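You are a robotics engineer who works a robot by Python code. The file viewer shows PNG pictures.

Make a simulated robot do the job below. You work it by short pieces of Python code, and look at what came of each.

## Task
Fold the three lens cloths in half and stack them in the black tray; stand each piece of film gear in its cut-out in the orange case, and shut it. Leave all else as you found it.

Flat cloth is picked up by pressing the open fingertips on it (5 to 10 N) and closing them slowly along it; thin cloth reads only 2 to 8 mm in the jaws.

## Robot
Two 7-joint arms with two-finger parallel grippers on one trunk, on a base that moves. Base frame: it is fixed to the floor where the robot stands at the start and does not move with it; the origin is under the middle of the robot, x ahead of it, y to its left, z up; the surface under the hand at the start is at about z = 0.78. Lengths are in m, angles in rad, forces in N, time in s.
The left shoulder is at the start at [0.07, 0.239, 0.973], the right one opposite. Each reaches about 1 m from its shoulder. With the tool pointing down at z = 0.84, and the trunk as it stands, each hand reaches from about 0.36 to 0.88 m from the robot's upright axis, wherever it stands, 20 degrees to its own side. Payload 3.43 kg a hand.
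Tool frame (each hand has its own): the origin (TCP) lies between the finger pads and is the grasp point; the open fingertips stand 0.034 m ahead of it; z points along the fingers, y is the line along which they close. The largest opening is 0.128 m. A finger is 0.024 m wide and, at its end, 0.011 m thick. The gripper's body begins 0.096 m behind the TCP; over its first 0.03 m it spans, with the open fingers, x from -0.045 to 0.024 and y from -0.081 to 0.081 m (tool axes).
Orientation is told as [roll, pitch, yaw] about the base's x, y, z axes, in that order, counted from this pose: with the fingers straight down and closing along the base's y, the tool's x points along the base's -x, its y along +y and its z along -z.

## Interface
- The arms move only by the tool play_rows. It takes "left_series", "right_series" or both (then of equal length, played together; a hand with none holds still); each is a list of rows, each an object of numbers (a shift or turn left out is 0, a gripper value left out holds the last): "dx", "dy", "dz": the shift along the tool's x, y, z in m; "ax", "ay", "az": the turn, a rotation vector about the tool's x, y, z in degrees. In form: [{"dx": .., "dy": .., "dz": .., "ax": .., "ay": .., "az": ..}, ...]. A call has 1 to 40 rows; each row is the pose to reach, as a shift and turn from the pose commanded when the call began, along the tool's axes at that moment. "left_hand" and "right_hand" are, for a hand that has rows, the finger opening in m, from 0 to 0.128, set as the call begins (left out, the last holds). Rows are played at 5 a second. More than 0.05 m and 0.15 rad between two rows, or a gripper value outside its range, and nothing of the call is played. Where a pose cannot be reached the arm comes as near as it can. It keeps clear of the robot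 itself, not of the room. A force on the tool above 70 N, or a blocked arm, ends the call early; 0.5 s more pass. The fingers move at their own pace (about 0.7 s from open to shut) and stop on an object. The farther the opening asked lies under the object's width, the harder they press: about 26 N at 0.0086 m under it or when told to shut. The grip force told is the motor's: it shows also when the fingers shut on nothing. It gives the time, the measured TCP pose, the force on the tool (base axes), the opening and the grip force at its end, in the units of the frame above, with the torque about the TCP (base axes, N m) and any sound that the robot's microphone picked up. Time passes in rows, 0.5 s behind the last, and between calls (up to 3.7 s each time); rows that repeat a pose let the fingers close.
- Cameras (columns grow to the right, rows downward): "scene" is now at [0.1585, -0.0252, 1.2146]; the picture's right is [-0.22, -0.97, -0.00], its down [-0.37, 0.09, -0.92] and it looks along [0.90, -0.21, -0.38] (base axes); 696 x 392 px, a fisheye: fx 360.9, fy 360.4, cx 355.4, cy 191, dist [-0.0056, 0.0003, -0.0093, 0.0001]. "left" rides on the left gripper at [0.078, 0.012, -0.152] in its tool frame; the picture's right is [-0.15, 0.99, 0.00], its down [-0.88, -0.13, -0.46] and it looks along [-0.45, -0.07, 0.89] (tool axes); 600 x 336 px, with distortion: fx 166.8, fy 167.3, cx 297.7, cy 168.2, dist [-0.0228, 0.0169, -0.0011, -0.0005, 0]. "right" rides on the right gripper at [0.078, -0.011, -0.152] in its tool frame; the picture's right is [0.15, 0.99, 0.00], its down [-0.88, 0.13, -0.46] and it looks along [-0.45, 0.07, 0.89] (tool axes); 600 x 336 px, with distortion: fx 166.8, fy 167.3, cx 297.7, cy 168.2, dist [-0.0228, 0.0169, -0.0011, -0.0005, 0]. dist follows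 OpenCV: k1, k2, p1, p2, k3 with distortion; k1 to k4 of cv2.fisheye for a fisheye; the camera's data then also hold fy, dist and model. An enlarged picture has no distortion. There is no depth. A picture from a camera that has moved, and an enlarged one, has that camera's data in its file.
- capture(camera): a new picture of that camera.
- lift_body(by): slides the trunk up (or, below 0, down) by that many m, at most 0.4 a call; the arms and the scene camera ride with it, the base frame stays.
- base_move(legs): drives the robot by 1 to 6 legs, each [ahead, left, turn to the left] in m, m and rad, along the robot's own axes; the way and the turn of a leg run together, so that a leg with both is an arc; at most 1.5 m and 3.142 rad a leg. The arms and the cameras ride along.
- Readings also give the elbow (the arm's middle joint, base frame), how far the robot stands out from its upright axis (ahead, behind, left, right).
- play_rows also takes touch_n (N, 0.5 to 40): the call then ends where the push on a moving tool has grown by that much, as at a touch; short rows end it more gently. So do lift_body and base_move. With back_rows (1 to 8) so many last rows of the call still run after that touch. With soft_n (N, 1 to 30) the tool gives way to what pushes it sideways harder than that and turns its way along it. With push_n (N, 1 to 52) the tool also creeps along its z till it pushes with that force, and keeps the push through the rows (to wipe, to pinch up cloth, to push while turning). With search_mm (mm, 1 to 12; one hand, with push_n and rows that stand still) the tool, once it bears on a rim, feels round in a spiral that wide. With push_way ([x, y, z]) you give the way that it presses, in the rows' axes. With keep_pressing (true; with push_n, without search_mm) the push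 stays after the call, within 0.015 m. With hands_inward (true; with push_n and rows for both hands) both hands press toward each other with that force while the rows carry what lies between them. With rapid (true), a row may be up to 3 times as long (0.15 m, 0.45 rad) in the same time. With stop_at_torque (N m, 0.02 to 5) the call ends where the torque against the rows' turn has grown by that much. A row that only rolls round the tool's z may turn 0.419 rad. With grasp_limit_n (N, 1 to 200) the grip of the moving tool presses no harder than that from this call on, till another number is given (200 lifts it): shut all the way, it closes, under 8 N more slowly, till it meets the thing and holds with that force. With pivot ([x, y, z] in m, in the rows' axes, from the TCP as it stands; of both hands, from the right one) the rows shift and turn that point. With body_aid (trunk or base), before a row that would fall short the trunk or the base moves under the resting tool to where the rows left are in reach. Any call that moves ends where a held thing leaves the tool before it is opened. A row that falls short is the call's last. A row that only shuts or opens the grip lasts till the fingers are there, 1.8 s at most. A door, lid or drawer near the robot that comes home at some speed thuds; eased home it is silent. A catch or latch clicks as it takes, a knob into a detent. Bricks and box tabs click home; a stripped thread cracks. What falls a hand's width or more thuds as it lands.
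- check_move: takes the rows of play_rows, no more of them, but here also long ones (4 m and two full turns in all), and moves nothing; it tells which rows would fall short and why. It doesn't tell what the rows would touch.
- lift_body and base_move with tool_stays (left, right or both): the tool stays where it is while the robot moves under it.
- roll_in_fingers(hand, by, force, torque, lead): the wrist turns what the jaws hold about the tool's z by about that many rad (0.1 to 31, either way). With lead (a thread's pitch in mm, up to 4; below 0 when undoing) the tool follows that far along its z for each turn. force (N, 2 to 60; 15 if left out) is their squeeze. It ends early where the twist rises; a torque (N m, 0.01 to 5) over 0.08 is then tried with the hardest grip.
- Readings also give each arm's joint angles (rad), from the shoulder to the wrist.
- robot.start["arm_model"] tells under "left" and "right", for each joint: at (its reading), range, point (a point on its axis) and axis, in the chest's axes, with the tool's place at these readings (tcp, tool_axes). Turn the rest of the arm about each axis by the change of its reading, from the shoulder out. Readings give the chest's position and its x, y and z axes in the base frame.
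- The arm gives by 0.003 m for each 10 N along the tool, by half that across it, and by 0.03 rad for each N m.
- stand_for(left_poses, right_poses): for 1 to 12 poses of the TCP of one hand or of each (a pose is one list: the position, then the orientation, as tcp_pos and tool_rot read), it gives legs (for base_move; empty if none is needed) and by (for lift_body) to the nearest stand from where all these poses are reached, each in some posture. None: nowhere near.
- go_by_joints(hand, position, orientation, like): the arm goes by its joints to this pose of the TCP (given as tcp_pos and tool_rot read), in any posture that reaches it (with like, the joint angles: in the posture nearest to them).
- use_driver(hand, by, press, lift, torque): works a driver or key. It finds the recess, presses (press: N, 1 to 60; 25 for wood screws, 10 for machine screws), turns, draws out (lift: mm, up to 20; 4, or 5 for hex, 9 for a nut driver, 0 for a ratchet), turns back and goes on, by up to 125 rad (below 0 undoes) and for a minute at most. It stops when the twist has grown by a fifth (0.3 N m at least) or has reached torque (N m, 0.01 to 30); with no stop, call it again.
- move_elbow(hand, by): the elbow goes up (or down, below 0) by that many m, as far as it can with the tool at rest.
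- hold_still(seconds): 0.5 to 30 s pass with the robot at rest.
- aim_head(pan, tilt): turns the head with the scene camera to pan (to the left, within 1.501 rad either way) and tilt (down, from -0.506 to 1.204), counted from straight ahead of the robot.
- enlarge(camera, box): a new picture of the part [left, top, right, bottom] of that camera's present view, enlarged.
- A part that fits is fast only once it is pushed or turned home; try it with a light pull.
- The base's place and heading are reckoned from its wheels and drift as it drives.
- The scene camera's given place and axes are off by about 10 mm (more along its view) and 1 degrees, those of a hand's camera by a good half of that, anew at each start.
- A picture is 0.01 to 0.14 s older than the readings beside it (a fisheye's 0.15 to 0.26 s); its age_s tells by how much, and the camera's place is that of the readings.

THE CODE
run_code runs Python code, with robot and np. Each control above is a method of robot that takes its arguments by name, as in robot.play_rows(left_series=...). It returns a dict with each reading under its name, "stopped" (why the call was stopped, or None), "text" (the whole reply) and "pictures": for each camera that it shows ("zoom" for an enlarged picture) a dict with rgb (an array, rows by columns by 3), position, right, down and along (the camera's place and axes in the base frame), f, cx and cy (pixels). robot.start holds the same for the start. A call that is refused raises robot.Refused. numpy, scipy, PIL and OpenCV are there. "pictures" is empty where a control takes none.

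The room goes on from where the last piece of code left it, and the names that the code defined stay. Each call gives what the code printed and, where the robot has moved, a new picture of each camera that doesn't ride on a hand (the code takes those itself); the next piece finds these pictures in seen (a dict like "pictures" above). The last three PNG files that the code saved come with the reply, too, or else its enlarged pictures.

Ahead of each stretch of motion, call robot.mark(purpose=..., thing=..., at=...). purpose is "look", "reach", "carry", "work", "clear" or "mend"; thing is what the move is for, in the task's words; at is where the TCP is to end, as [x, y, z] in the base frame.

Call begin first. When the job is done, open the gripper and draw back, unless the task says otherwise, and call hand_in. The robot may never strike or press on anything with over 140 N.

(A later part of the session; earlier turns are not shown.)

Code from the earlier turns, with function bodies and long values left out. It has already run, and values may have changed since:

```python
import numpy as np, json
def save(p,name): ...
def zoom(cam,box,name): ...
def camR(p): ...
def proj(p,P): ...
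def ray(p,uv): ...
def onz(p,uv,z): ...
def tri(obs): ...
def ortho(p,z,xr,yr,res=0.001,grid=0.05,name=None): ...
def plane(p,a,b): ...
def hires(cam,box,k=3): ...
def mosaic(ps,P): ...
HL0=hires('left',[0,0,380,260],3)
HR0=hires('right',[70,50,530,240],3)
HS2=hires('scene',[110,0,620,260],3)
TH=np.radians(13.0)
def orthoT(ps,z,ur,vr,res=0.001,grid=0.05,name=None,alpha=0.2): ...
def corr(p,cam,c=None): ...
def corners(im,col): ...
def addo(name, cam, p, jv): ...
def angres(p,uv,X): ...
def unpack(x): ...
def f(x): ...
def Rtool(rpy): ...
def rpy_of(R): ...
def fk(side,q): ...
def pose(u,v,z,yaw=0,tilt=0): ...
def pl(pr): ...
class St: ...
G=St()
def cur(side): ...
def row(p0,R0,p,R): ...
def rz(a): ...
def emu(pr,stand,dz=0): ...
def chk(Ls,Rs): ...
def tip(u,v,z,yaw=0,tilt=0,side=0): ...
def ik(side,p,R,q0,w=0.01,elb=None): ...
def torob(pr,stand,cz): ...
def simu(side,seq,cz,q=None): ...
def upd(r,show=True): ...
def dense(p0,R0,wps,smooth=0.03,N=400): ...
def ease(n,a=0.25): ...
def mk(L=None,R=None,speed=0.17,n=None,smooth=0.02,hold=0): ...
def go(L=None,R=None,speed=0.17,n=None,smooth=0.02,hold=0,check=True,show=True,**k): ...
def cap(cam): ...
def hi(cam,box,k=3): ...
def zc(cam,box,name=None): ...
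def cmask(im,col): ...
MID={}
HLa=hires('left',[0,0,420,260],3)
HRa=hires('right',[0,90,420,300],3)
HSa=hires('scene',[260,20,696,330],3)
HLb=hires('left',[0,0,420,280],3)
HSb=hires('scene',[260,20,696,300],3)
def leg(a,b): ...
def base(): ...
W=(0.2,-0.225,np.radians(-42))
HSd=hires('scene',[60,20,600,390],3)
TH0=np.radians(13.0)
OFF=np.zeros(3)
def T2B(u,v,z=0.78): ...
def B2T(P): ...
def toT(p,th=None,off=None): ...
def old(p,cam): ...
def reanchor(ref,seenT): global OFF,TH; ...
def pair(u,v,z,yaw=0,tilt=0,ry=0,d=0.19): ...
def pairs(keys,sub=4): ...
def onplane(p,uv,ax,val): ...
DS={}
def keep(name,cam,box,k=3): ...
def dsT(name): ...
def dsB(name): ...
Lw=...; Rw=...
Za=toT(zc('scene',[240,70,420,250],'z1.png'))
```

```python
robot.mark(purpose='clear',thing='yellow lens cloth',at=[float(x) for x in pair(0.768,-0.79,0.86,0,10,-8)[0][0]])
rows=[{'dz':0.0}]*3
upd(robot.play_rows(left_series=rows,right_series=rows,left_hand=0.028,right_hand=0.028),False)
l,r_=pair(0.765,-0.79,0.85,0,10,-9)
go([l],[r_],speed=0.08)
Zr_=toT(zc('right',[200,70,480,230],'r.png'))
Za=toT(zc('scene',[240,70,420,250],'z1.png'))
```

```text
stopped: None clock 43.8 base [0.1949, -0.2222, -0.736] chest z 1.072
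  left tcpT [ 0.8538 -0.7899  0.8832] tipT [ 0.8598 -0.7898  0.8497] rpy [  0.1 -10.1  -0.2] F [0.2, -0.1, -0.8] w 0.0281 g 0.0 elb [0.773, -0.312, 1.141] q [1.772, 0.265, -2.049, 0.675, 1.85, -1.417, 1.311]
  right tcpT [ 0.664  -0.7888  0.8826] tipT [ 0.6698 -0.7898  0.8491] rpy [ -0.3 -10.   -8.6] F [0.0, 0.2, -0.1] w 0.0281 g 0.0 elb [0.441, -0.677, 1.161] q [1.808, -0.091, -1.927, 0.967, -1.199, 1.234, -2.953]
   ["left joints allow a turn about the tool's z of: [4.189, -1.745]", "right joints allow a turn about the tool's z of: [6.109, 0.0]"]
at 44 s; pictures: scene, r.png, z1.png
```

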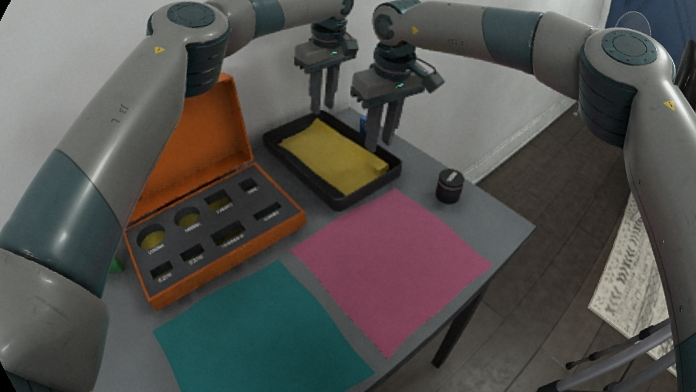

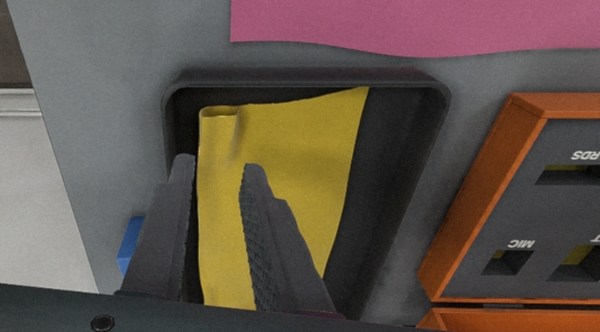

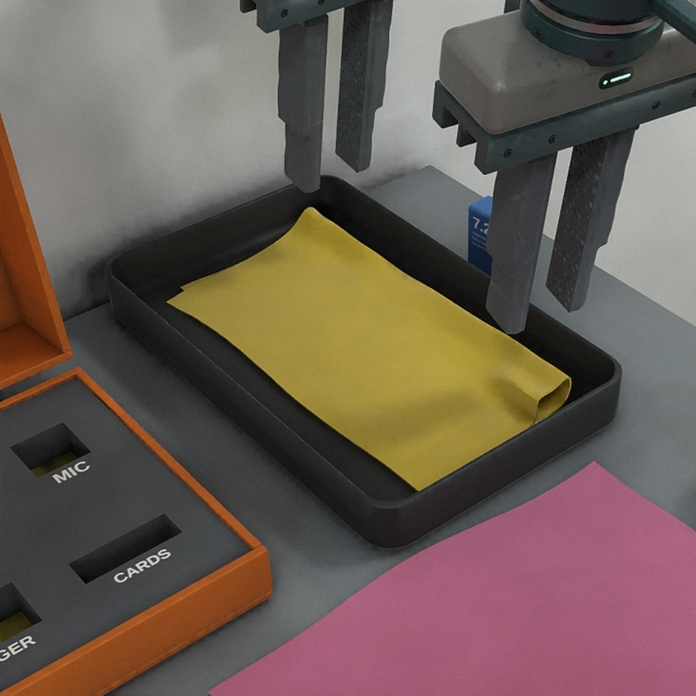

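```python
keep('Rd','right',[150,60,450,230]);keep('Ld','left',[150,0,450,230])
orthoT(dsB('Rd'),0.786,(0.58,0.96),(-0.95,-0.55),res=0.0005,grid=0.02,name='o1.png');orthoT(dsB('Ld'),0.786,(0.58,0.96),(-0.95,-0.55),res=0.0005,grid=0.02,name='o2.png');
(ul,vl),(ur,vr)=MID['p']
robot.mark(purpose='reach',thing='pink lens cloth',at=[float(x) for x in tip(ul,vl,0.78)[0]])
go(L=[tip(ul+0.07,vl-0.03,0.87,-2,3),tip(ul+0.01,vl,0.84,-2)],R=[tip(ur+0.07,vr-0.03,0.87,-4,3),tip(ur+0.01,vr,0.84,-2)],left_hand=0.04,right_hand=0.04,speed=0.16)
```

```text
stopped: None clock 47.1 base [0.1949, -0.2222, -0.736] chest z 1.0722
  left tcpT [ 0.5933 -0.6605  0.8737] tipT [ 0.5934 -0.6604  0.8397] rpy [ 0.1 -0.2 -1.8] F [-0.1, 0.3, 0.3] w 0.0402 g 0.0 elb [0.798, -0.204, 1.219] q [1.997, 0.501, -2.066, 1.833, 1.869, -1.222, 2.108]
  right tcpT [ 0.4034 -0.6522  0.873 ] tipT [ 0.4036 -0.6521  0.839 ] rpy [ 0.2 -0.2 -2.1] F [0.1, 0.5, 0.1] w 0.0402 g 0.0 elb [0.314, -0.766, 1.253] q [2.046, 0.26, -2.007, 2.065, -1.279, 1.103, -2.423]
   ["left joints allow a turn about the tool's z of: [5.061, -1.047]", "right joints allow a turn about the tool's z of: [5.934, -0.524]"]
at 47 s; pictures: scene, o1.png, o2.png
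```

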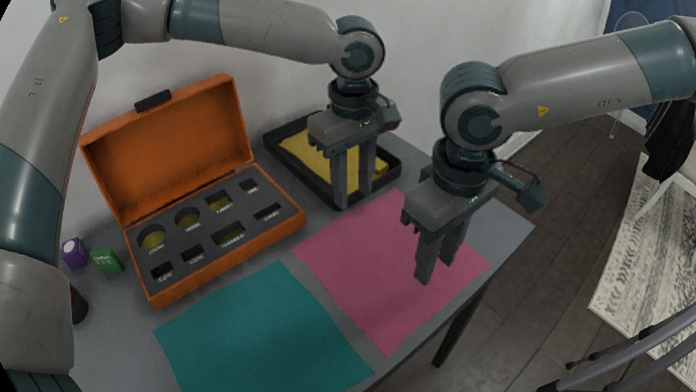

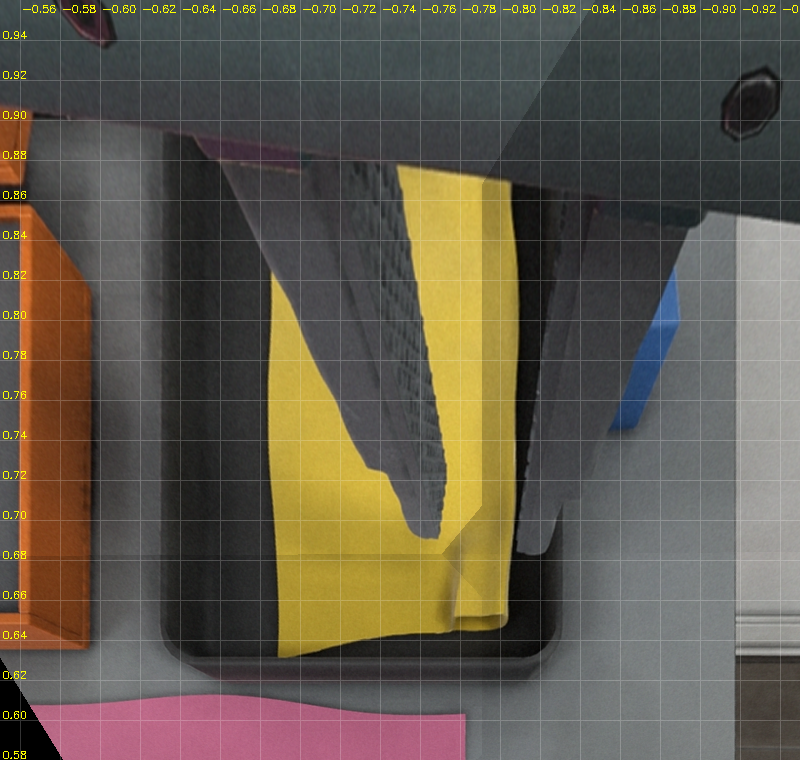

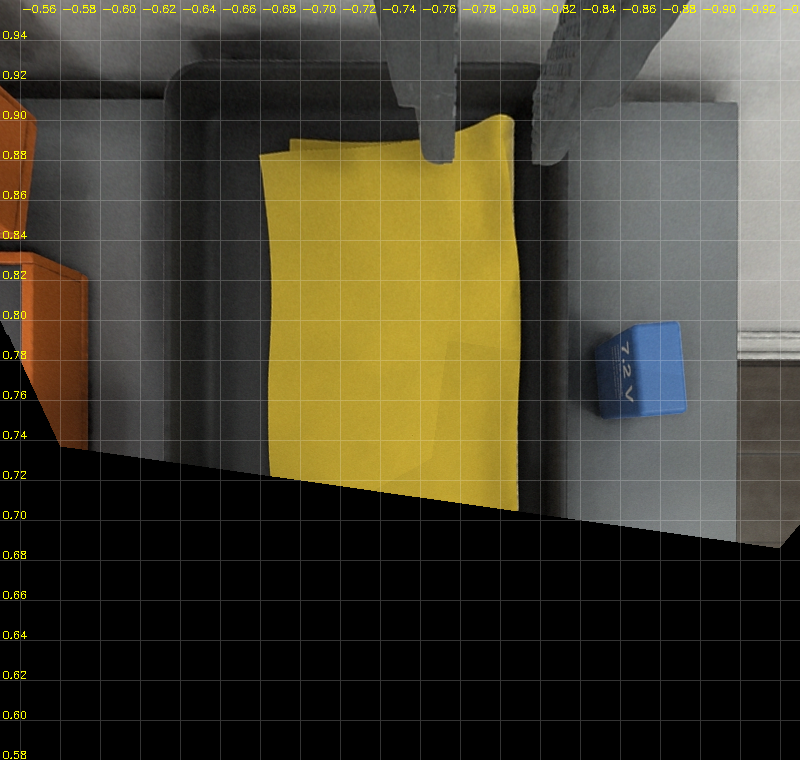

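```python
keep('Re','right',[100,60,500,230]);keep('Le','left',[100,0,500,230])
for n in('Re','Le'):
    im=orthoT(dsB(n),0.7795,(0.3,1.0),(-1.0,0.1));print(n,[(round(float(1-q[1]*.001),3),round(float(0.1-q[0]*.001),3)) for q in corners(im,'p')])
def pinch(c,name,dv=0.003):
    (ul,vl),(ur,vr)=MID[c];vl+=dv;vr+=dv
    go(L=[tip(ul,vl,0.815,-2),tip(ul,vl,0.79,-2)],R=[tip(ur,vr,0.815,-2),tip(ur,vr,0.79,-2)],speed=0.07,show=False)
    robot.mark(purpose='work',thing=name,at=[float(x) for x in tip(ul,vl,0.78)[0]])
    rows=[{'dz':0.003},{'dz':0.005}]+[{'dz':0.006}]*6
    upd(robot.play_rows(left_series=rows,right_series=rows,push_n=7))
    if min(G.r['left_wrist_force'][2],G.r['right_wrist_force'][2])<4: print('press too light');return
    rows=[{'dz':0.0}]*7
    upd(robot.play_rows(left_series=rows,right_series=rows,push_n=7,left_hand=0.0,right_hand=0.0,grasp_limit_n=7.5))
pinch('p','pink lens cloth')
zc('left',[200,90,400,202],'l.png');zc('right',[200,90,400,202],'r.png');
```

```text
Re [(0.559, -0.582), (0.55, -0.785), (0.353, -0.776), (0.357, -0.527)]
Le [(0.61, -0.534), (0.605, -0.783), (0.403, -0.777), (0.446, -0.53)]
stopped: None clock 50.1 base [0.1949, -0.2222, -0.736] chest z 1.0718
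  left tcpT [ 0.5836 -0.6571  0.8151] tipT [ 0.5837 -0.6572  0.7811] rpy [ 0.  -0.1 -2.2] F [-0.3, 0.9, 6.1] w 0.0402 g 0.0 elb [0.805, -0.218, 1.186] q [1.906, 0.485, -2.098, 1.857, 1.768, -1.148, 2.166]
  right tcpT [ 0.3936 -0.6498  0.8154] tipT [ 0.3937 -0.6499  0.7814] rpy [-0.1 -0.1 -2. ] F [0.2, -0.6, 6.9] w 0.0402 g 0.1 elb [0.331, -0.77, 1.221] q [1.969, 0.239, -2.084, 2.098, -1.417, 1.033, -2.344]
   ["left joints allow a turn about the tool's z of: [5.061, -1.047]", "right joints allow a turn about the tool's z of: [5.76, -0.524]"]
stopped: None clock 54.7 base [0.1949, -0.2222, -0.736] chest z 1.0719
  left tcpT [ 0.5833 -0.6571  0.8151] tipT [ 0.5834 -0.6572  0.7811] rpy [-0.1 -0.2 -2.1] F [-0.3, 0.9, 7.2] w 0.0024 g 7.9 elb [0.805, -0.218, 1.185] q [1.906, 0.485, -2.096, 1.861, 1.763, -1.148, 2.171]
  right tcpT [ 0.3936 -0.6496  0.8153] tipT [ 0.3935 -0.6497  0.7813] rpy [-0.1  0.2 -1.7] F [1.1, 1.0, 7.3] w 0.0024 g 9.0 elb [0.331, -0.77, 1.22] q [1.963, 0.239, -2.08, 2.094, -1.414, 1.042, -2.351]
   ["left joints allow a turn about the tool's z of: [5.061, -1.047]", "right joints allow a turn about the tool's z of: [5.76, -0.524]"]
at 55 s; pictures: scene, l.png, r.png
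```

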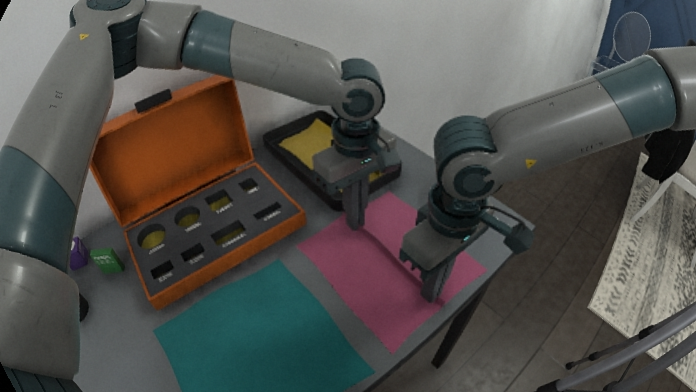

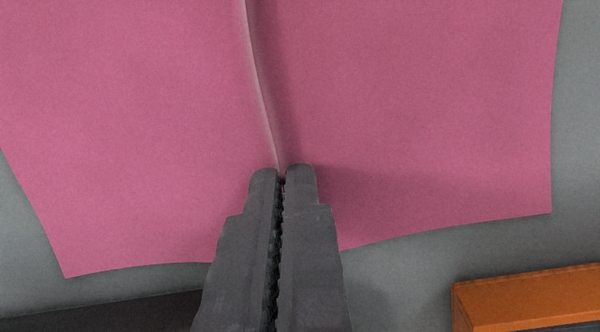

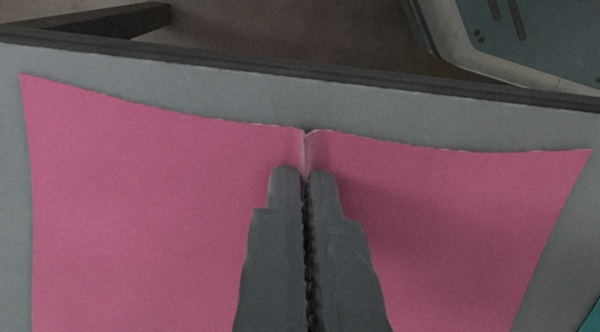

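```python
(ul,vl),(ur,vr)=MID['p'];vl+=0.003;vr+=0.003
robot.mark(purpose='work',thing='pink lens cloth',at=[float(x) for x in tip(ul,vl,0.945)[0]])
go(L=[tip(ul,vl,0.945,-2)],R=[tip(ur,vr,0.945,-2)],speed=0.075,left_hand=0.0,right_hand=0.0,grasp_limit_n=22)
zc('scene',[300,120,560,380],'z0.png')
if min(G.r['left_width'],G.r['right_width'])>0.0015:
    robot.mark(purpose='carry',thing='pink lens cloth',at=[float(x) for x in pair(0.768,-0.68,0.91,0,10,-8)[0][0]])
    Lw,Rw=pairs([(0.4885,-0.6535,0.945,-2,0,0),(0.62,-0.672,0.945,0,4,-2),(0.769,-0.678,0.94,0,10,-8),(0.769,-0.676,0.911,0,10,-8)])
    go(Lw,Rw,speed=0.12,hold=2)
    Zr_=toT(zc('right',[200,70,480,230],'r.png'))
    Za=toT(zc('scene',[240,70,420,250],'z1.png'))
```

```text
stopped: None clock 57.4 base [0.1949, -0.2222, -0.736] chest z 1.0721
  left tcpT [ 0.5847 -0.6574  0.9762] tipT [ 0.5845 -0.6573  0.9422] rpy [ 0.1  0.3 -2.2] F [-1.5, -0.7, 0.0] w 0.0022 g 26.8 elb [0.784, -0.186, 1.2619] q [2.114, 0.513, -1.955, 1.787, 2.014, -1.386, 2.056]
  right tcpT [ 0.3935 -0.6503  0.9765] tipT [ 0.3935 -0.6502  0.9425] rpy [ 0.1  0.  -2.2] F [1.0, 0.9, 0.0] w 0.0022 g 26.1 elb [0.273, -0.759, 1.305] q [2.187, 0.318, -1.881, 2.026, -1.072, 1.251, -2.52]
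   ["left joints allow a turn about the tool's z of: [5.061, -1.222]", "right joints allow a turn about the tool's z of: [6.283, -0.524]"]
stopped: None clock 61.9 base [0.1949, -0.2222, -0.736] chest z 1.0712
  left tcpT [ 0.8583 -0.6748  0.9451] tipT [ 0.8643 -0.6747  0.9116] rpy [  0.  -10.2   0.2] F [-0.4, -0.1, 0.0] w 0.0022 g 26.5 elb [0.81, -0.169, 1.208] q [1.988, 0.588, -2.073, 1.232, 1.801, -1.436, 1.511]
  right tcpT [ 0.6686 -0.6755  0.9452] tipT [ 0.6746 -0.6764  0.9117] rpy [ -0.2 -10.2  -7.9] F [1.7, 0.7, 0.3] w 0.0022 g 25.8 elb [0.441, -0.643, 1.219] q [1.955, -0.148, -1.878, 1.164, -1.154, 1.246, -2.723]
   ["left joints allow a turn about the tool's z of: [4.363, -1.571]", "right joints allow a turn about the tool's z of: [3.491, -0.175]"]
at 62 s; pictures: scene, z0.png, r.png, z1.png
```

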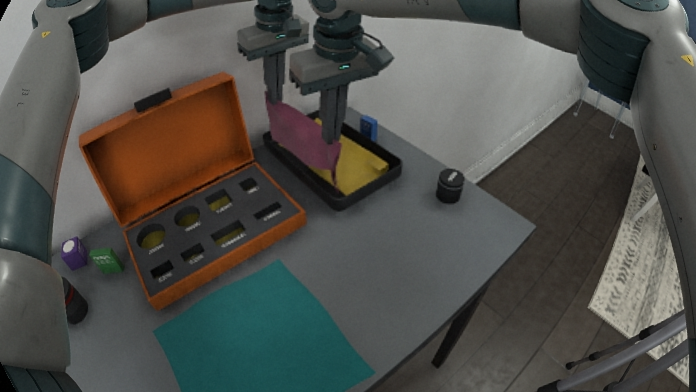

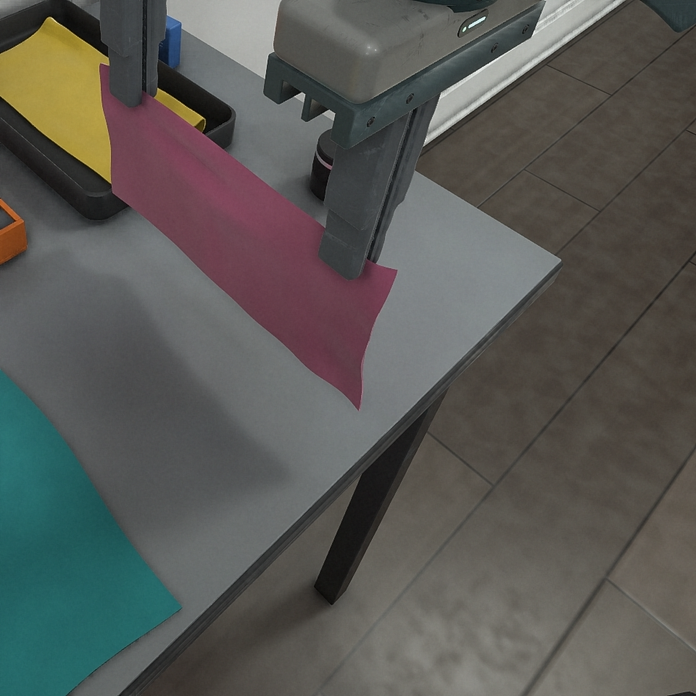

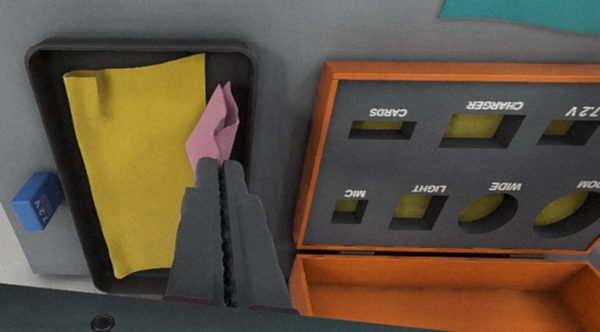

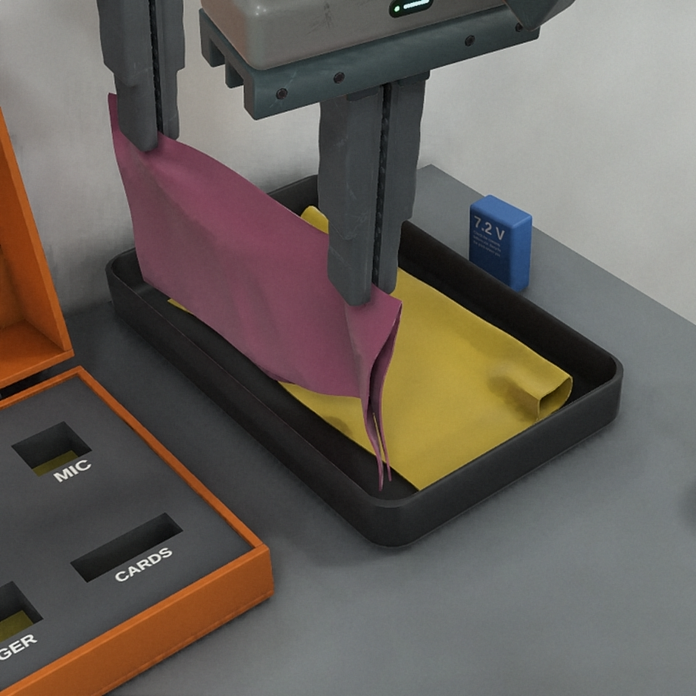

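```python
robot.mark(purpose='carry',thing='pink lens cloth',at=[float(x) for x in pair(0.769,-0.79,0.805,0,10,-8)[0][0]])
Lw,Rw=pairs([(0.769,-0.676,0.911,0,10,-8),(0.769,-0.681,0.904,0,10,-8),(0.769,-0.696,0.894,0,10,-8),(0.769,-0.718,0.875,0,10,-8),(0.769,-0.757,0.837,0,10,-8),(0.769,-0.789,0.804,0,10,-9)],sub=1)
go(Lw,Rw,speed=0.05,smooth=0.006)
Za=toT(zc('scene',[240,70,420,250],'z0.png'))
robot.mark(purpose='clear',thing='pink lens cloth',at=[float(x) for x in pair(0.765,-0.79,0.86,0,10,-8)[0][0]])
rows=[{'dz':0.0}]*3
upd(robot.play_rows(left_series=rows,right_series=rows,left_hand=0.028,right_hand=0.028),False)
l,r_=pair(0.765,-0.79,0.86,0,10,-9)
go([l],[r_],speed=0.08)
Zr_=toT(zc('right',[200,70,480,230],'r.png'))
Za=toT(zc('scene',[240,70,420,250],'z1.png'))
```

```text
stopped: None clock 65.7 base [0.1949, -0.2222, -0.736] chest z 1.0718
  left tcpT [ 0.8579 -0.7899  0.8369] tipT [ 0.8639 -0.7899  0.8034] rpy [  0.  -10.1   0.2] F [-1.0, -0.5, 0.3] w 0.0022 g 26.1 elb [0.777, -0.313, 1.113] q [1.702, 0.269, -2.03, 0.668, 1.81, -1.365, 1.325]
  right tcpT [ 0.6671 -0.7878  0.8372] tipT [ 0.6729 -0.7887  0.8037] rpy [ 0.1 -9.9 -9. ] F [2.2, 1.3, 0.6] w 0.0022 g 25.8 elb [0.447, -0.675, 1.135] q [1.749, -0.103, -1.962, 0.955, -1.216, 1.178, -2.948]
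   ["left joints allow a turn about the tool's z of: [4.189, -1.745]", "right joints allow a turn about the tool's z of: [6.109, 0.0]"]
stopped: None clock 69.1 base [0.1949, -0.2222, -0.736] chest z 1.0722
  left tcpT [ 0.8546 -0.7893  0.8929] tipT [ 0.8604 -0.7893  0.8594] rpy [ 0.  -9.9 -0.3] F [0.4, -0.7, -0.9] w 0.0281 g 0.0 elb [0.773, -0.311, 1.147] q [1.784, 0.265, -2.051, 0.67, 1.859, -1.428, 1.302]
  right tcpT [ 0.6645 -0.7891  0.8934] tipT [ 0.6702 -0.7899  0.8599] rpy [ 0.1 -9.8 -9. ] F [0.5, 0.4, 0.5] w 0.0281 g 0.1 elb [0.441, -0.675, 1.165] q [1.819, -0.093, -1.918, 0.949, -1.185, 1.253, -2.962]
   ["left joints allow a turn about the tool's z of: [4.189, -1.745]", "right joints allow a turn about the tool's z of: [6.109, 0.0]"]
at 69 s; pictures: scene, z0.png, r.png, z1.png
```

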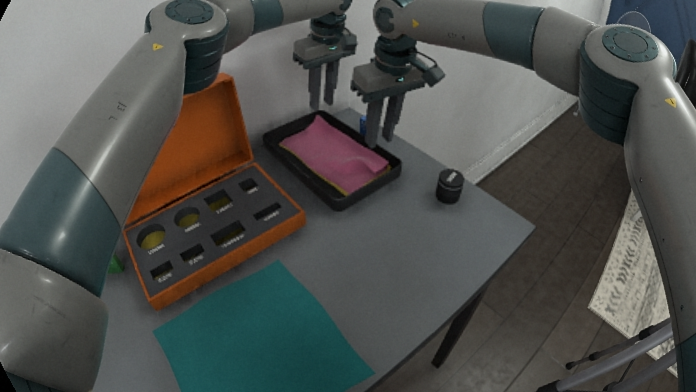

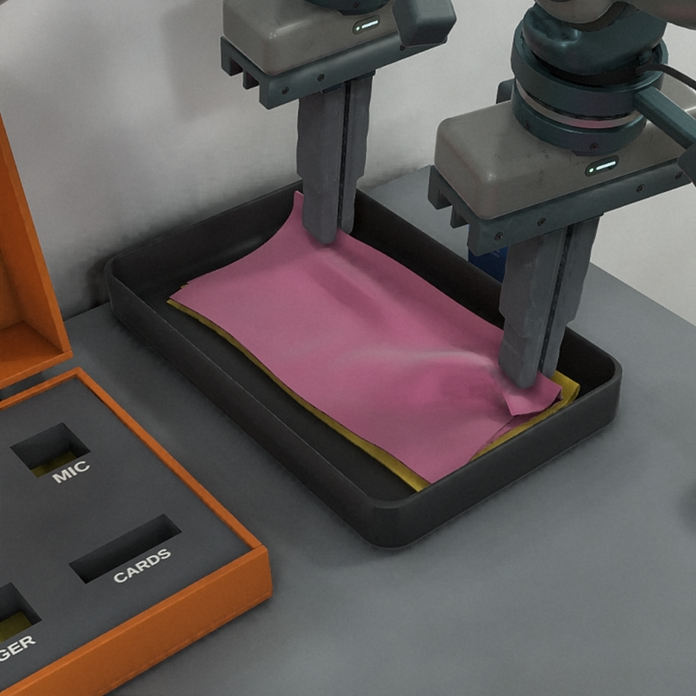

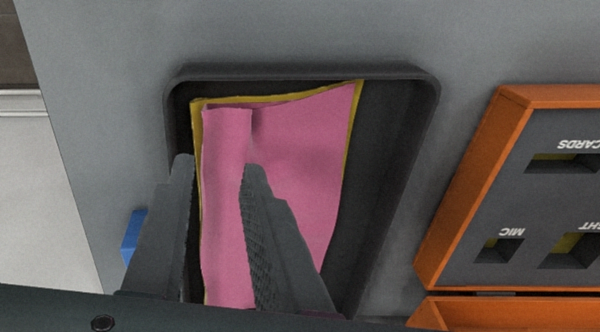

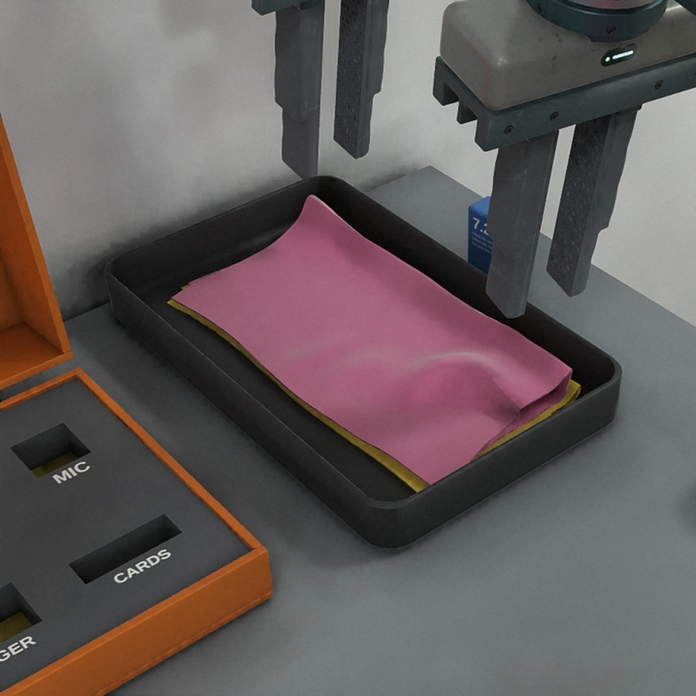

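```python
print(tri([(Za,[571,371]),(Zr_,[204,108])]));print(tri([(Za,[521,409]),(Zr_,[251,108])]));print(tri([(Za,[580,384]),(Zr_,[191,100])]))
Zl_=toT(zc('left',[230,40,470,175],'l.png'))
print(tri([(Za,[311,196]),(Zl_,[160,280])]))
def emuS(pr,stand):
    b=base();R=rz(b[2]-stand[2]);return R@(pr[0]-np.array([stand[0],stand[1],0]))+np.array([b[0],b[1],0]),R@pr[1]
(ul,vl),(ur,vr)=MID['t']
for st in (W,(0.12,-0.22,np.radians(-42)),(0.06,-0.2,np.radians(-42)),(0.06,-0.2,np.radians(-30)),(0.0,-0.2,np.radians(-42))):
    Lw=[emuS(tip(ul,vl,z,-2),st) for z in(0.87,0.78,0.945)];Rw=[emuS(tip(ur,vr,z,-2),st) for z in(0.87,0.78,0.945)]
    print(np.round(st,2),chk(Lw,Rw)[:250])
```

```text
(array([ 0.64052206, -0.79858885,  0.81343705]), [array([0.1, 0.1]), array([0.1, 0.1])])
(array([ 0.64621443, -0.76653313,  0.79957367]), [array([0.2, 0.1]), array([0.1, 0.2])])
(array([ 0.64088887, -0.80793519,  0.79872491]), [array([0.8, 0.4]), array([0.4, 0.7])])
(array([ 0.88269769, -0.79639287,  0.81515912]), [array([1. , 0.4]), array([0.8, 0.7])])
[ 0.2  -0.22 -0.73] left hand would fall short: row 1, 2, 3 (row 1: joint 4 at its end (1 is at the shoulder); short by 0.024 m and 0.0 rad; another posture of the arm reaches the last pose; with body_aid the robot looks for a place from which the rows are in reach)
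[ 0.12 -0.22 -0.73] every row is in reach
[ 0.06 -0.2  -0.73] every row is in reach
[ 0.06 -0.2  -0.52] every row is in reach
[ 0.   -0.2  -0.73] every row is in reach
at 69 s; pictures: scene, l.png
```

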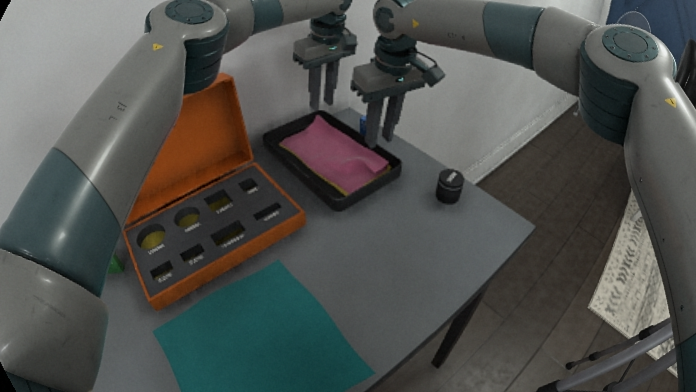

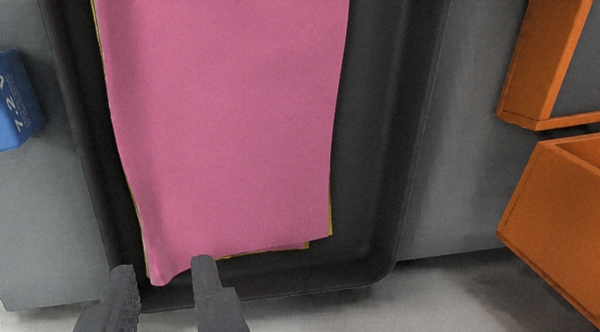

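```python
(ul,vl),(ur,vr)=MID['t']
robot.mark(purpose='reach',thing='teal lens cloth',at=[float(x) for x in tip(ul,vl,0.78)[0]])
W1=(0.085,-0.215,base()[2])
upd(robot.base_move(legs=[leg(base(),W1)]))
keep('Sf','scene',[120,120,480,392])
im=orthoT(dsB('Sf'),0.7787,(0.3,1.0),(-1.0,0.1),name='o1.png');cs=[(round(float(1-q[1]*.001),3),round(float(0.1-q[0]*.001),3)) for q in corners(im,'t')];print(cs)
```

```text
stopped: None clock 71.2 base [0.0884, -0.2168, -0.738] chest z 1.0722
  left tcpT [ 0.7481 -0.76    0.8938] tipT [ 0.754  -0.7601  0.8603] rpy [  0.  -10.   -0.3] F [0.0, -0.4, 0.0] w 0.0281 g 0.1 elb [0.664, -0.305, 1.147] q [1.784, 0.265, -2.051, 0.674, 1.859, -1.428, 1.304]
  right tcpT [ 0.5587 -0.7594  0.8935] tipT [ 0.5646 -0.7604  0.86  ] rpy [ -0.1 -10.2  -9. ] F [0.0, 0.2, 0.3] w 0.0281 g 0.0 elb [0.33, -0.67, 1.167] q [1.82, -0.089, -1.92, 0.963, -1.19, 1.244, -2.953]
[(0.61, -0.26), (0.605, -0.509), (0.352, -0.501), (0.357, -0.252)]
at 71 s; pictures: scene, o1.png
```

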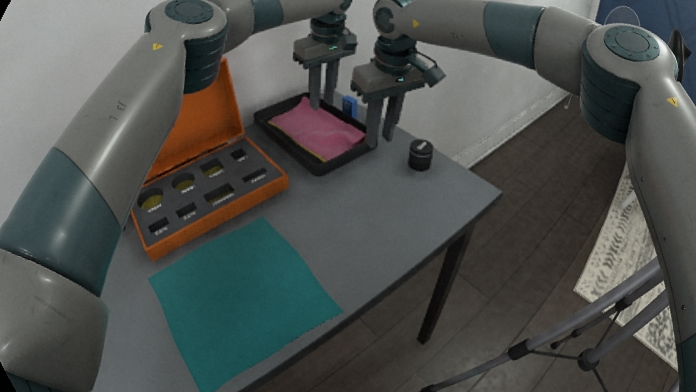

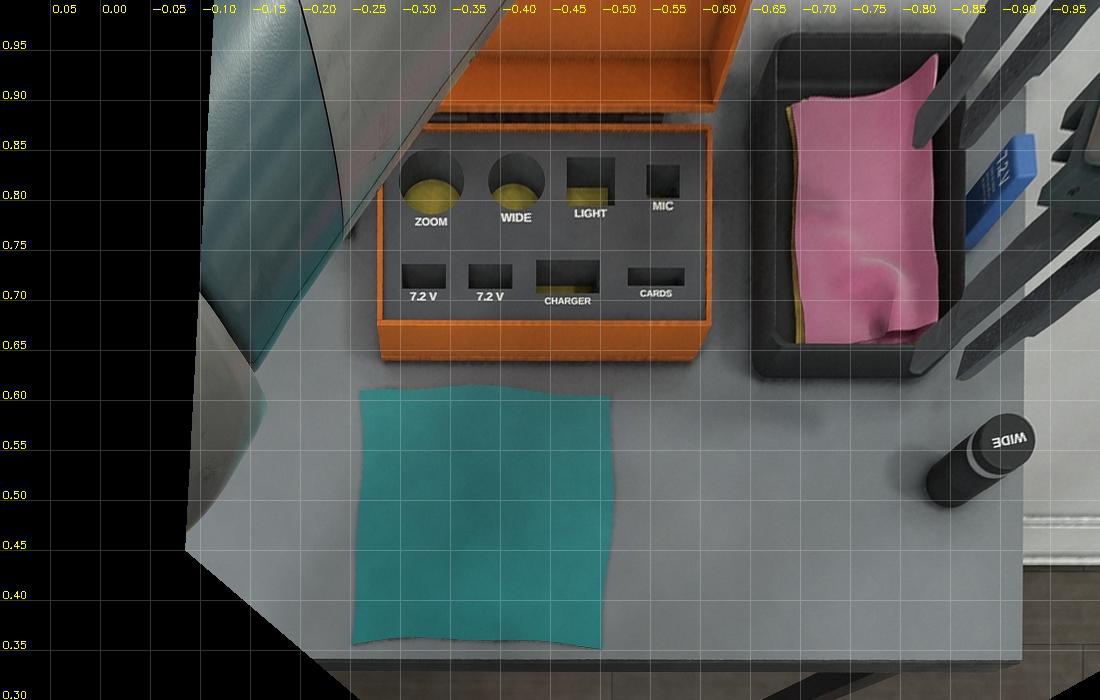

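```python
r=go(L=[tip(0.63,-0.62,0.865,-1,4),tip(ul,vl-0.02,0.85,-2)],R=[tip(0.44,-0.615,0.865,-4,4),tip(ur,vr-0.02,0.85,-2)],left_hand=0.04,right_hand=0.04,speed=0.17,smooth=0.04)
if r: 
    keep('Lg','left',[100,0,600,260]);
    pinch('t','teal lens cloth',dv=0.001)
    zc('left',[200,90,400,202],'l.png');zc('right',[200,90,400,202],'r.png');
```

```text
stopped: None clock 75.1 base [0.0885, -0.2168, -0.738] chest z 1.0726
  left tcpT [ 0.5829 -0.404   0.8837] tipT [ 0.5828 -0.4039  0.8497] rpy [ 0.1  0.1 -2. ] F [-0.4, 0.2, -0.4] w 0.0402 g 0.0 elb [0.689, 0.063, 1.177] q [2.168, 1.119, -2.154, 2.244, 1.744, -1.391, 1.955]
  right tcpT [ 0.3933 -0.3978  0.8842] tipT [ 0.3933 -0.3978  0.8502] rpy [ 0.   0.  -1.9] F [0.4, -0.4, 0.5] w 0.0402 g 0.0 elb [0.336, -0.579, 1.268] q [2.091, -0.258, -1.82, 1.878, -1.161, 1.084, -2.094]
   ["left joints allow a turn about the tool's z of: [4.887, -1.047]", "right joints allow a turn about the tool's z of: [1.047, -0.873]"]
stopped: None clock 78.3 base [0.0885, -0.2168, -0.738] chest z 1.0721
  left tcpT [ 0.5819 -0.3836  0.8152] tipT [ 0.5819 -0.3836  0.7812] rpy [ 0.  0. -2.] F [0.1, 2.6, 6.0] w 0.0402 g 0.1 elb [0.692, 0.076, 1.134] q [1.993, 1.178, -2.147, 2.292, 1.567, -1.332, 1.986]
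  right tcpT [ 0.3921 -0.3767  0.8154] tipT [ 0.3921 -0.3767  0.7814] rpy [ 0.   0.1 -1.9] F [1.1, 0.7, 5.8] w 0.0402 g 0.1 elb [0.362, -0.552, 1.232] q [2.018, -0.353, -1.925, 1.878, -1.269, 0.983, -1.998]
   ["left joints allow a turn about the tool's z of: [4.887, -0.873]", "right joints allow a turn about the tool's z of: [0.349, -1.047]"]
stopped: None clock 83.1 base [0.0885, -0.2168, -0.738] chest z 1.0723
  left tcpT [ 0.5819 -0.3839  0.8152] tipT [ 0.5818 -0.384   0.7812] rpy [-0.2  0.1 -1.9] F [-0.6, 0.4, 6.9] w 0.0024 g 8.4 elb [0.692, 0.078, 1.133] q [1.99, 1.183, -2.143, 2.292, 1.566, -1.33, 1.984]
  right tcpT [ 0.392  -0.3762  0.8154] tipT [ 0.3919 -0.3762  0.7814] rpy [ 0.   0.2 -2. ] F [1.2, 0.7, 7.4] w 0.0024 g 10.7 elb [0.362, -0.552, 1.231] q [2.016, -0.354, -1.923, 1.876, -1.269, 0.986, -1.997]
   ["left joints allow a turn about the tool's z of: [4.887, -0.873]", "right joints allow a turn about the tool's z of: [0.349, -1.047]"]
at 83 s; pictures: scene, l.png, r.png
```

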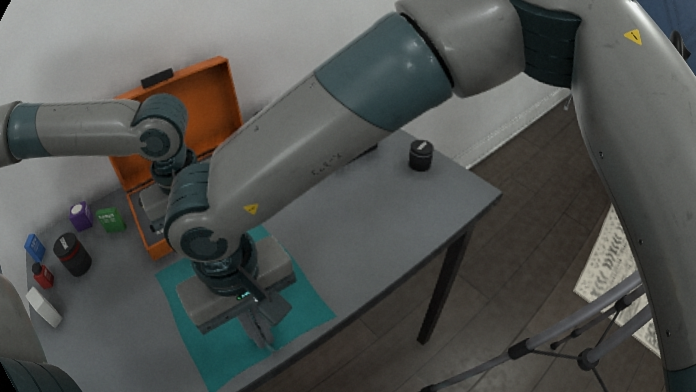

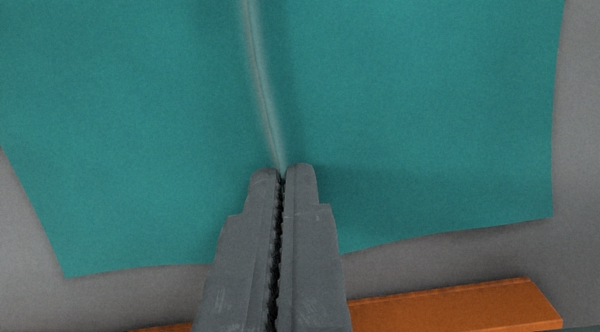

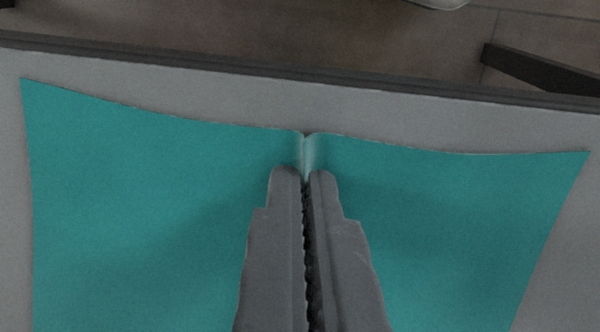

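```python
keep('Sg','scene',[10,170,190,340])
vl+=0.001;vr+=0.001
robot.mark(purpose='work',thing='teal lens cloth',at=[float(x) for x in tip(ul,vl,0.945)[0]])
go(L=[tip(ul,vl,0.945,-2)],R=[tip(ur,vr,0.945,-2)],speed=0.075,left_hand=0.0,right_hand=0.0,grasp_limit_n=22)
if min(G.r['left_width'],G.r['right_width'])>0.0015:
    robot.mark(purpose='carry',thing='teal lens cloth',at=[float(x) for x in pair(0.768,-0.68,0.95,0,10,-8)[0][0]])
    Lw,Rw=pairs([(0.4875,-0.38,0.945,-2,0,0),(0.54,-0.56,0.948,0,4,-2),(0.655,-0.648,0.948,0,10,-8)])
    r=go(Lw,Rw,speed=0.13,smooth=0.04)
    if r:
        upd(robot.base_move(legs=[leg(base(),(0.195,-0.222,-0.736))]))
        keep('Sh','scene',[120,60,560,392])
        orthoT(dsB('Sh'),0.812,(0.5,1.0),(-0.95,-0.2),res=0.0007,name='o1.png');orthoT(dsB('Sd'),0.812,(0.5,1.0),(-0.95,-0.2),res=0.0007,name='o2.png')
        Za=toT(zc('scene',[240,70,420,250],'z1.png'))
```

```text
stopped: None clock 85.8 base [0.0885, -0.2168, -0.738] chest z 1.0727
  left tcpT [ 0.5824 -0.3837  0.9757] tipT [ 0.5825 -0.3837  0.9417] rpy [ 0.  -0.1 -1.9] F [-0.3, 0.5, -1.1] w 0.0022 g 25.7 elb [0.675, 0.087, 1.188] q [2.262, 1.166, -1.965, 2.218, 1.92, -1.616, 1.925]
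  right tcpT [ 0.3922 -0.3779  0.9762] tipT [ 0.3921 -0.3779  0.9422] rpy [ 0.   0.2 -2. ] F [1.0, 0.9, 0.5] w 0.0022 g 25.8 elb [0.313, -0.572, 1.308] q [2.19, -0.23, -1.655, 1.813, -1.012, 1.236, -2.14]
   ["left joints allow a turn about the tool's z of: [4.887, -1.047]", "right joints allow a turn about the tool's z of: [1.222, -1.047]"]
stopped: None clock 89.8 base [0.0884, -0.2168, -0.738] chest z 1.0717
  left tcpT [ 0.7424 -0.6489  0.9812] tipT [ 0.7483 -0.6488  0.9477] rpy [  0.1 -10.   -0.1] F [-1.6, 0.1, -0.3] w 0.0022 g 25.7 elb [0.697, -0.165, 1.217] q [2.005, 0.579, -2.002, 1.218, 1.792, -1.52, 1.51]
  right tcpT [ 0.5531 -0.6466  0.9829] tipT [ 0.5593 -0.6477  0.9495] rpy [ -0.3 -10.6  -8. ] F [1.2, 0.7, 0.1] w 0.0022 g 26.0 elb [0.321, -0.647, 1.23] q [1.972, -0.112, -1.789, 1.187, -1.189, 1.323, -2.705]
   ["left joints allow a turn about the tool's z of: [4.363, -1.571]", "right joints allow a turn about the tool's z of: [4.189, -0.349]"]
stopped: None clock 92.2 base [0.1942, -0.2194, -0.735] chest z 1.0716
  left tcpT [ 0.8457 -0.6752  0.9805] tipT [ 0.8516 -0.6751  0.947 ] rpy [  0.1 -10.   -0.1] F [-0.8, -0.2, -0.3] w 0.0022 g 25.9 elb [0.803, -0.169, 1.217] q [2.005, 0.579, -2.002, 1.216, 1.792, -1.52, 1.508]
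  right tcpT [ 0.6562 -0.6738  0.9832] tipT [ 0.6622 -0.6746  0.9497] rpy [  0.  -10.2  -7.9] F [1.8, 0.8, 0.2] w 0.0022 g 26.3 elb [0.428, -0.651, 1.229] q [1.969, -0.113, -1.787, 1.176, -1.182, 1.33, -2.714]
at 94 s; pictures: scene, o1.png, o2.png, z1.png
```

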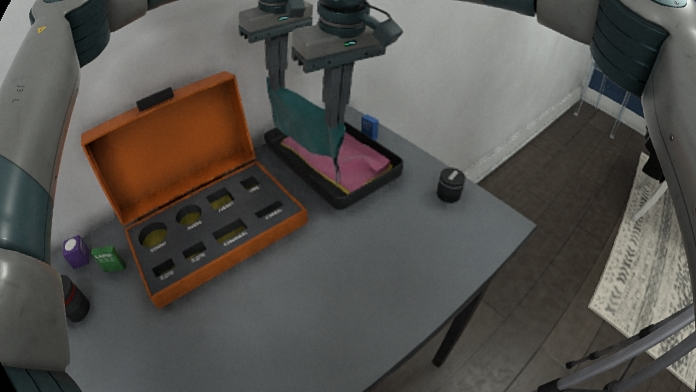

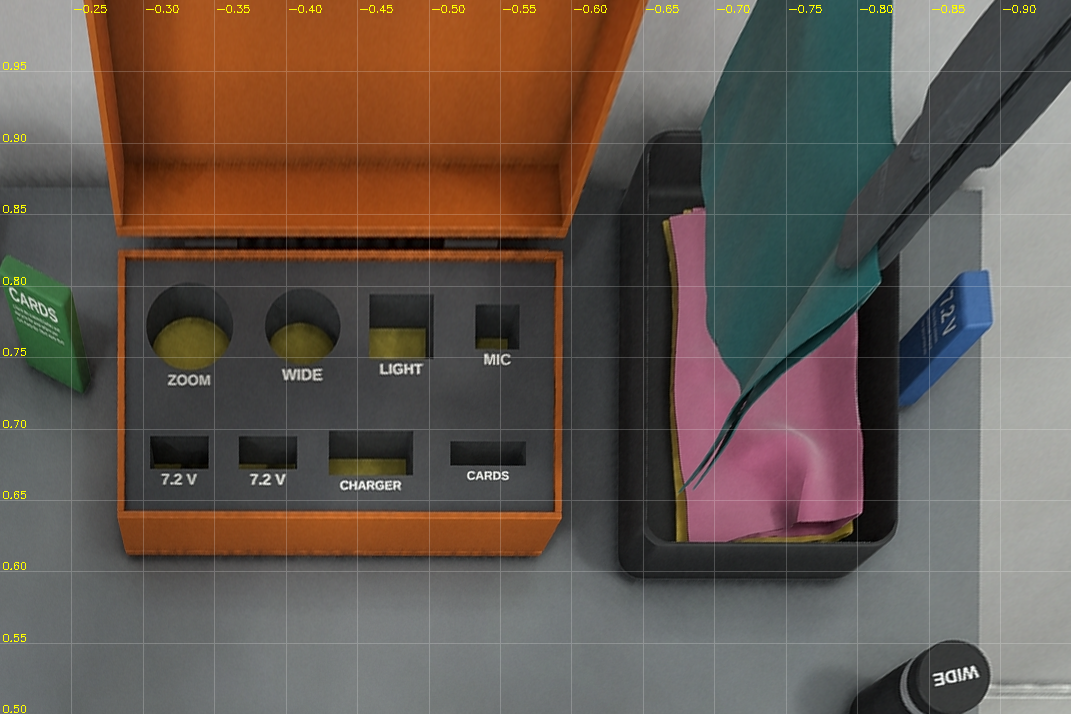

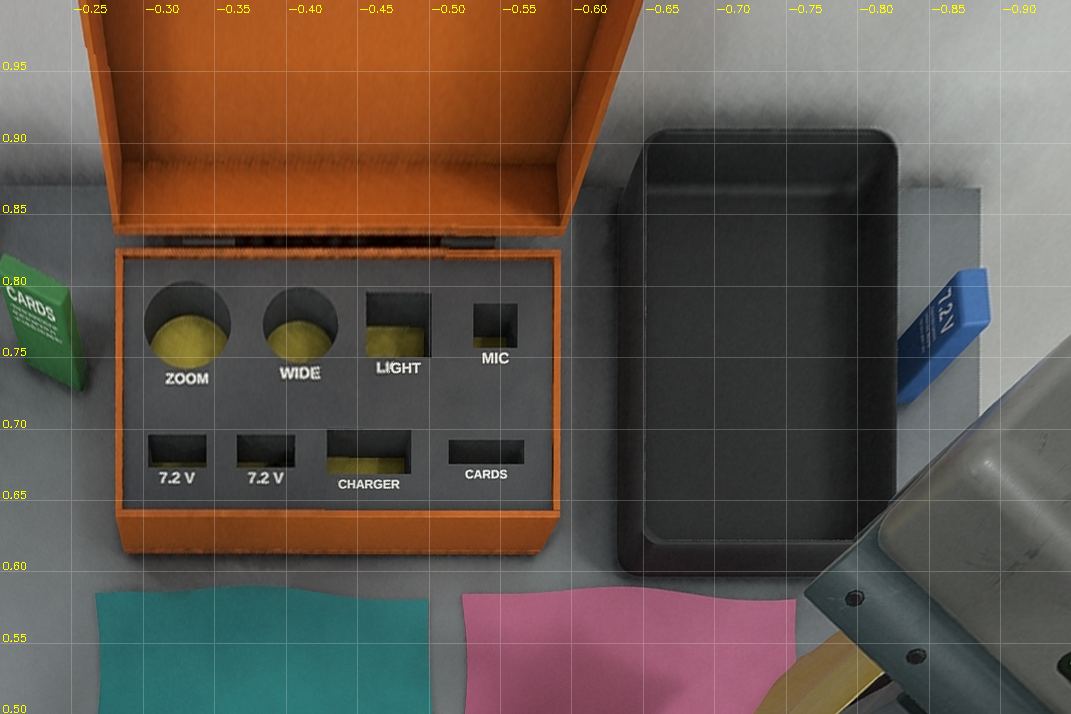

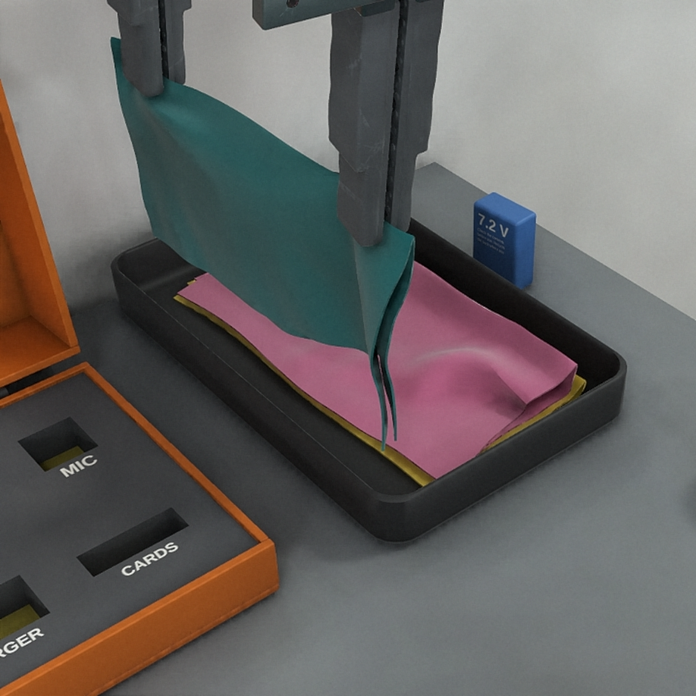

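```python
for tl in(2,4,6,8):
  for ry in(-10,-13):
    Lw,Rw=pairs([(0.757,-0.675,0.948,0,10,-8),(0.768,-0.678,0.915,0,tl,-8),(0.768,-0.72,0.88,0,tl,-8),(0.768,-0.786,0.81,0,tl,ry)])
    print(tl,ry,robot.check_move(**mk(Lw,Rw,n=25))['text'][:200])
```

```text
2 -10 left hand would fall short: row 24, 25 (row 24: the arm is stretched; short by 0.005 m and 0.0 rad; no clear posture reaches the last pose from here; it does with the base 0.1 m ahead and 0.0 to the l
2 -13 left hand would fall short: row 24, 25 (row 24: the arm is stretched; short by 0.005 m and 0.0 rad; no clear posture reaches the last pose from here; it does with the base 0.1 m ahead and 0.0 to the l
4 -10 right hand would fall short: row 24, 25 (row 24: joint 7 at its end (1 is at the shoulder); short by 0.004 m and 0.0 rad; another posture of the arm reaches the last pose; with body_aid the robot look
4 -13 every row is in reach
6 -10 every row is in reach
6 -13 every row is in reach
8 -10 every row is in reach
8 -13 every row is in reach
at 94 s; pictures: scene
```

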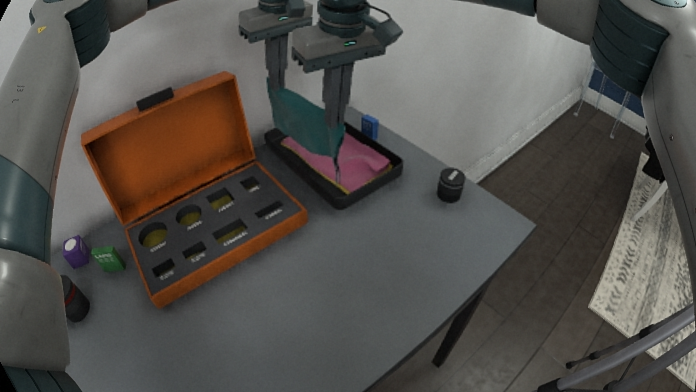

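```python
robot.mark(purpose='carry',thing='teal lens cloth',at=[float(x) for x in pair(0.766,-0.787,0.808,0,6,-8)[0][0]])
Lw,Rw=pairs([(0.757,-0.675,0.948,0,10,-8),(0.766,-0.677,0.925,0,6,-8),(0.766,-0.678,0.911,0,6,-8),(0.766,-0.694,0.897,0,6,-8),(0.766,-0.716,0.879,0,6,-8),(0.766,-0.755,0.842,0,6,-9),(0.766,-0.787,0.808,0,6,-10)],sub=1)
go(Lw,Rw,speed=0.05,smooth=0.005)
Zr_=toT(zc('right',[200,70,480,230],'r.png'))
Za=toT(zc('scene',[240,70,420,250],'z1.png'))
```

```text
stopped: None clock 98.6 base [0.1941, -0.2194, -0.735] chest z 1.0712
  left tcpT [ 0.857  -0.7877  0.8425] tipT [ 0.8605 -0.7877  0.8087] rpy [-0.1 -6.  -0.1] F [-0.8, 0.3, -0.2] w 0.0022 g 26.4 elb [0.767, -0.323, 1.102] q [1.672, 0.239, -1.955, 0.529, 1.831, -1.433, 1.215]
  right tcpT [ 0.6673 -0.7864  0.842 ] tipT [ 0.671  -0.7871  0.8082] rpy [ 0.  -6.3 -9.9] F [1.3, 0.7, 0.6] w 0.0022 g 26.5 elb [0.456, -0.657, 1.119] q [1.709, -0.148, -1.88, 0.829, -1.265, 1.312, -2.986]
   ["left joints allow a turn about the tool's z of: [4.189, -1.745]", "right joints allow a turn about the tool's z of: [6.109, 0.0]"]
at 99 s; pictures: scene, r.png, z1.png
```

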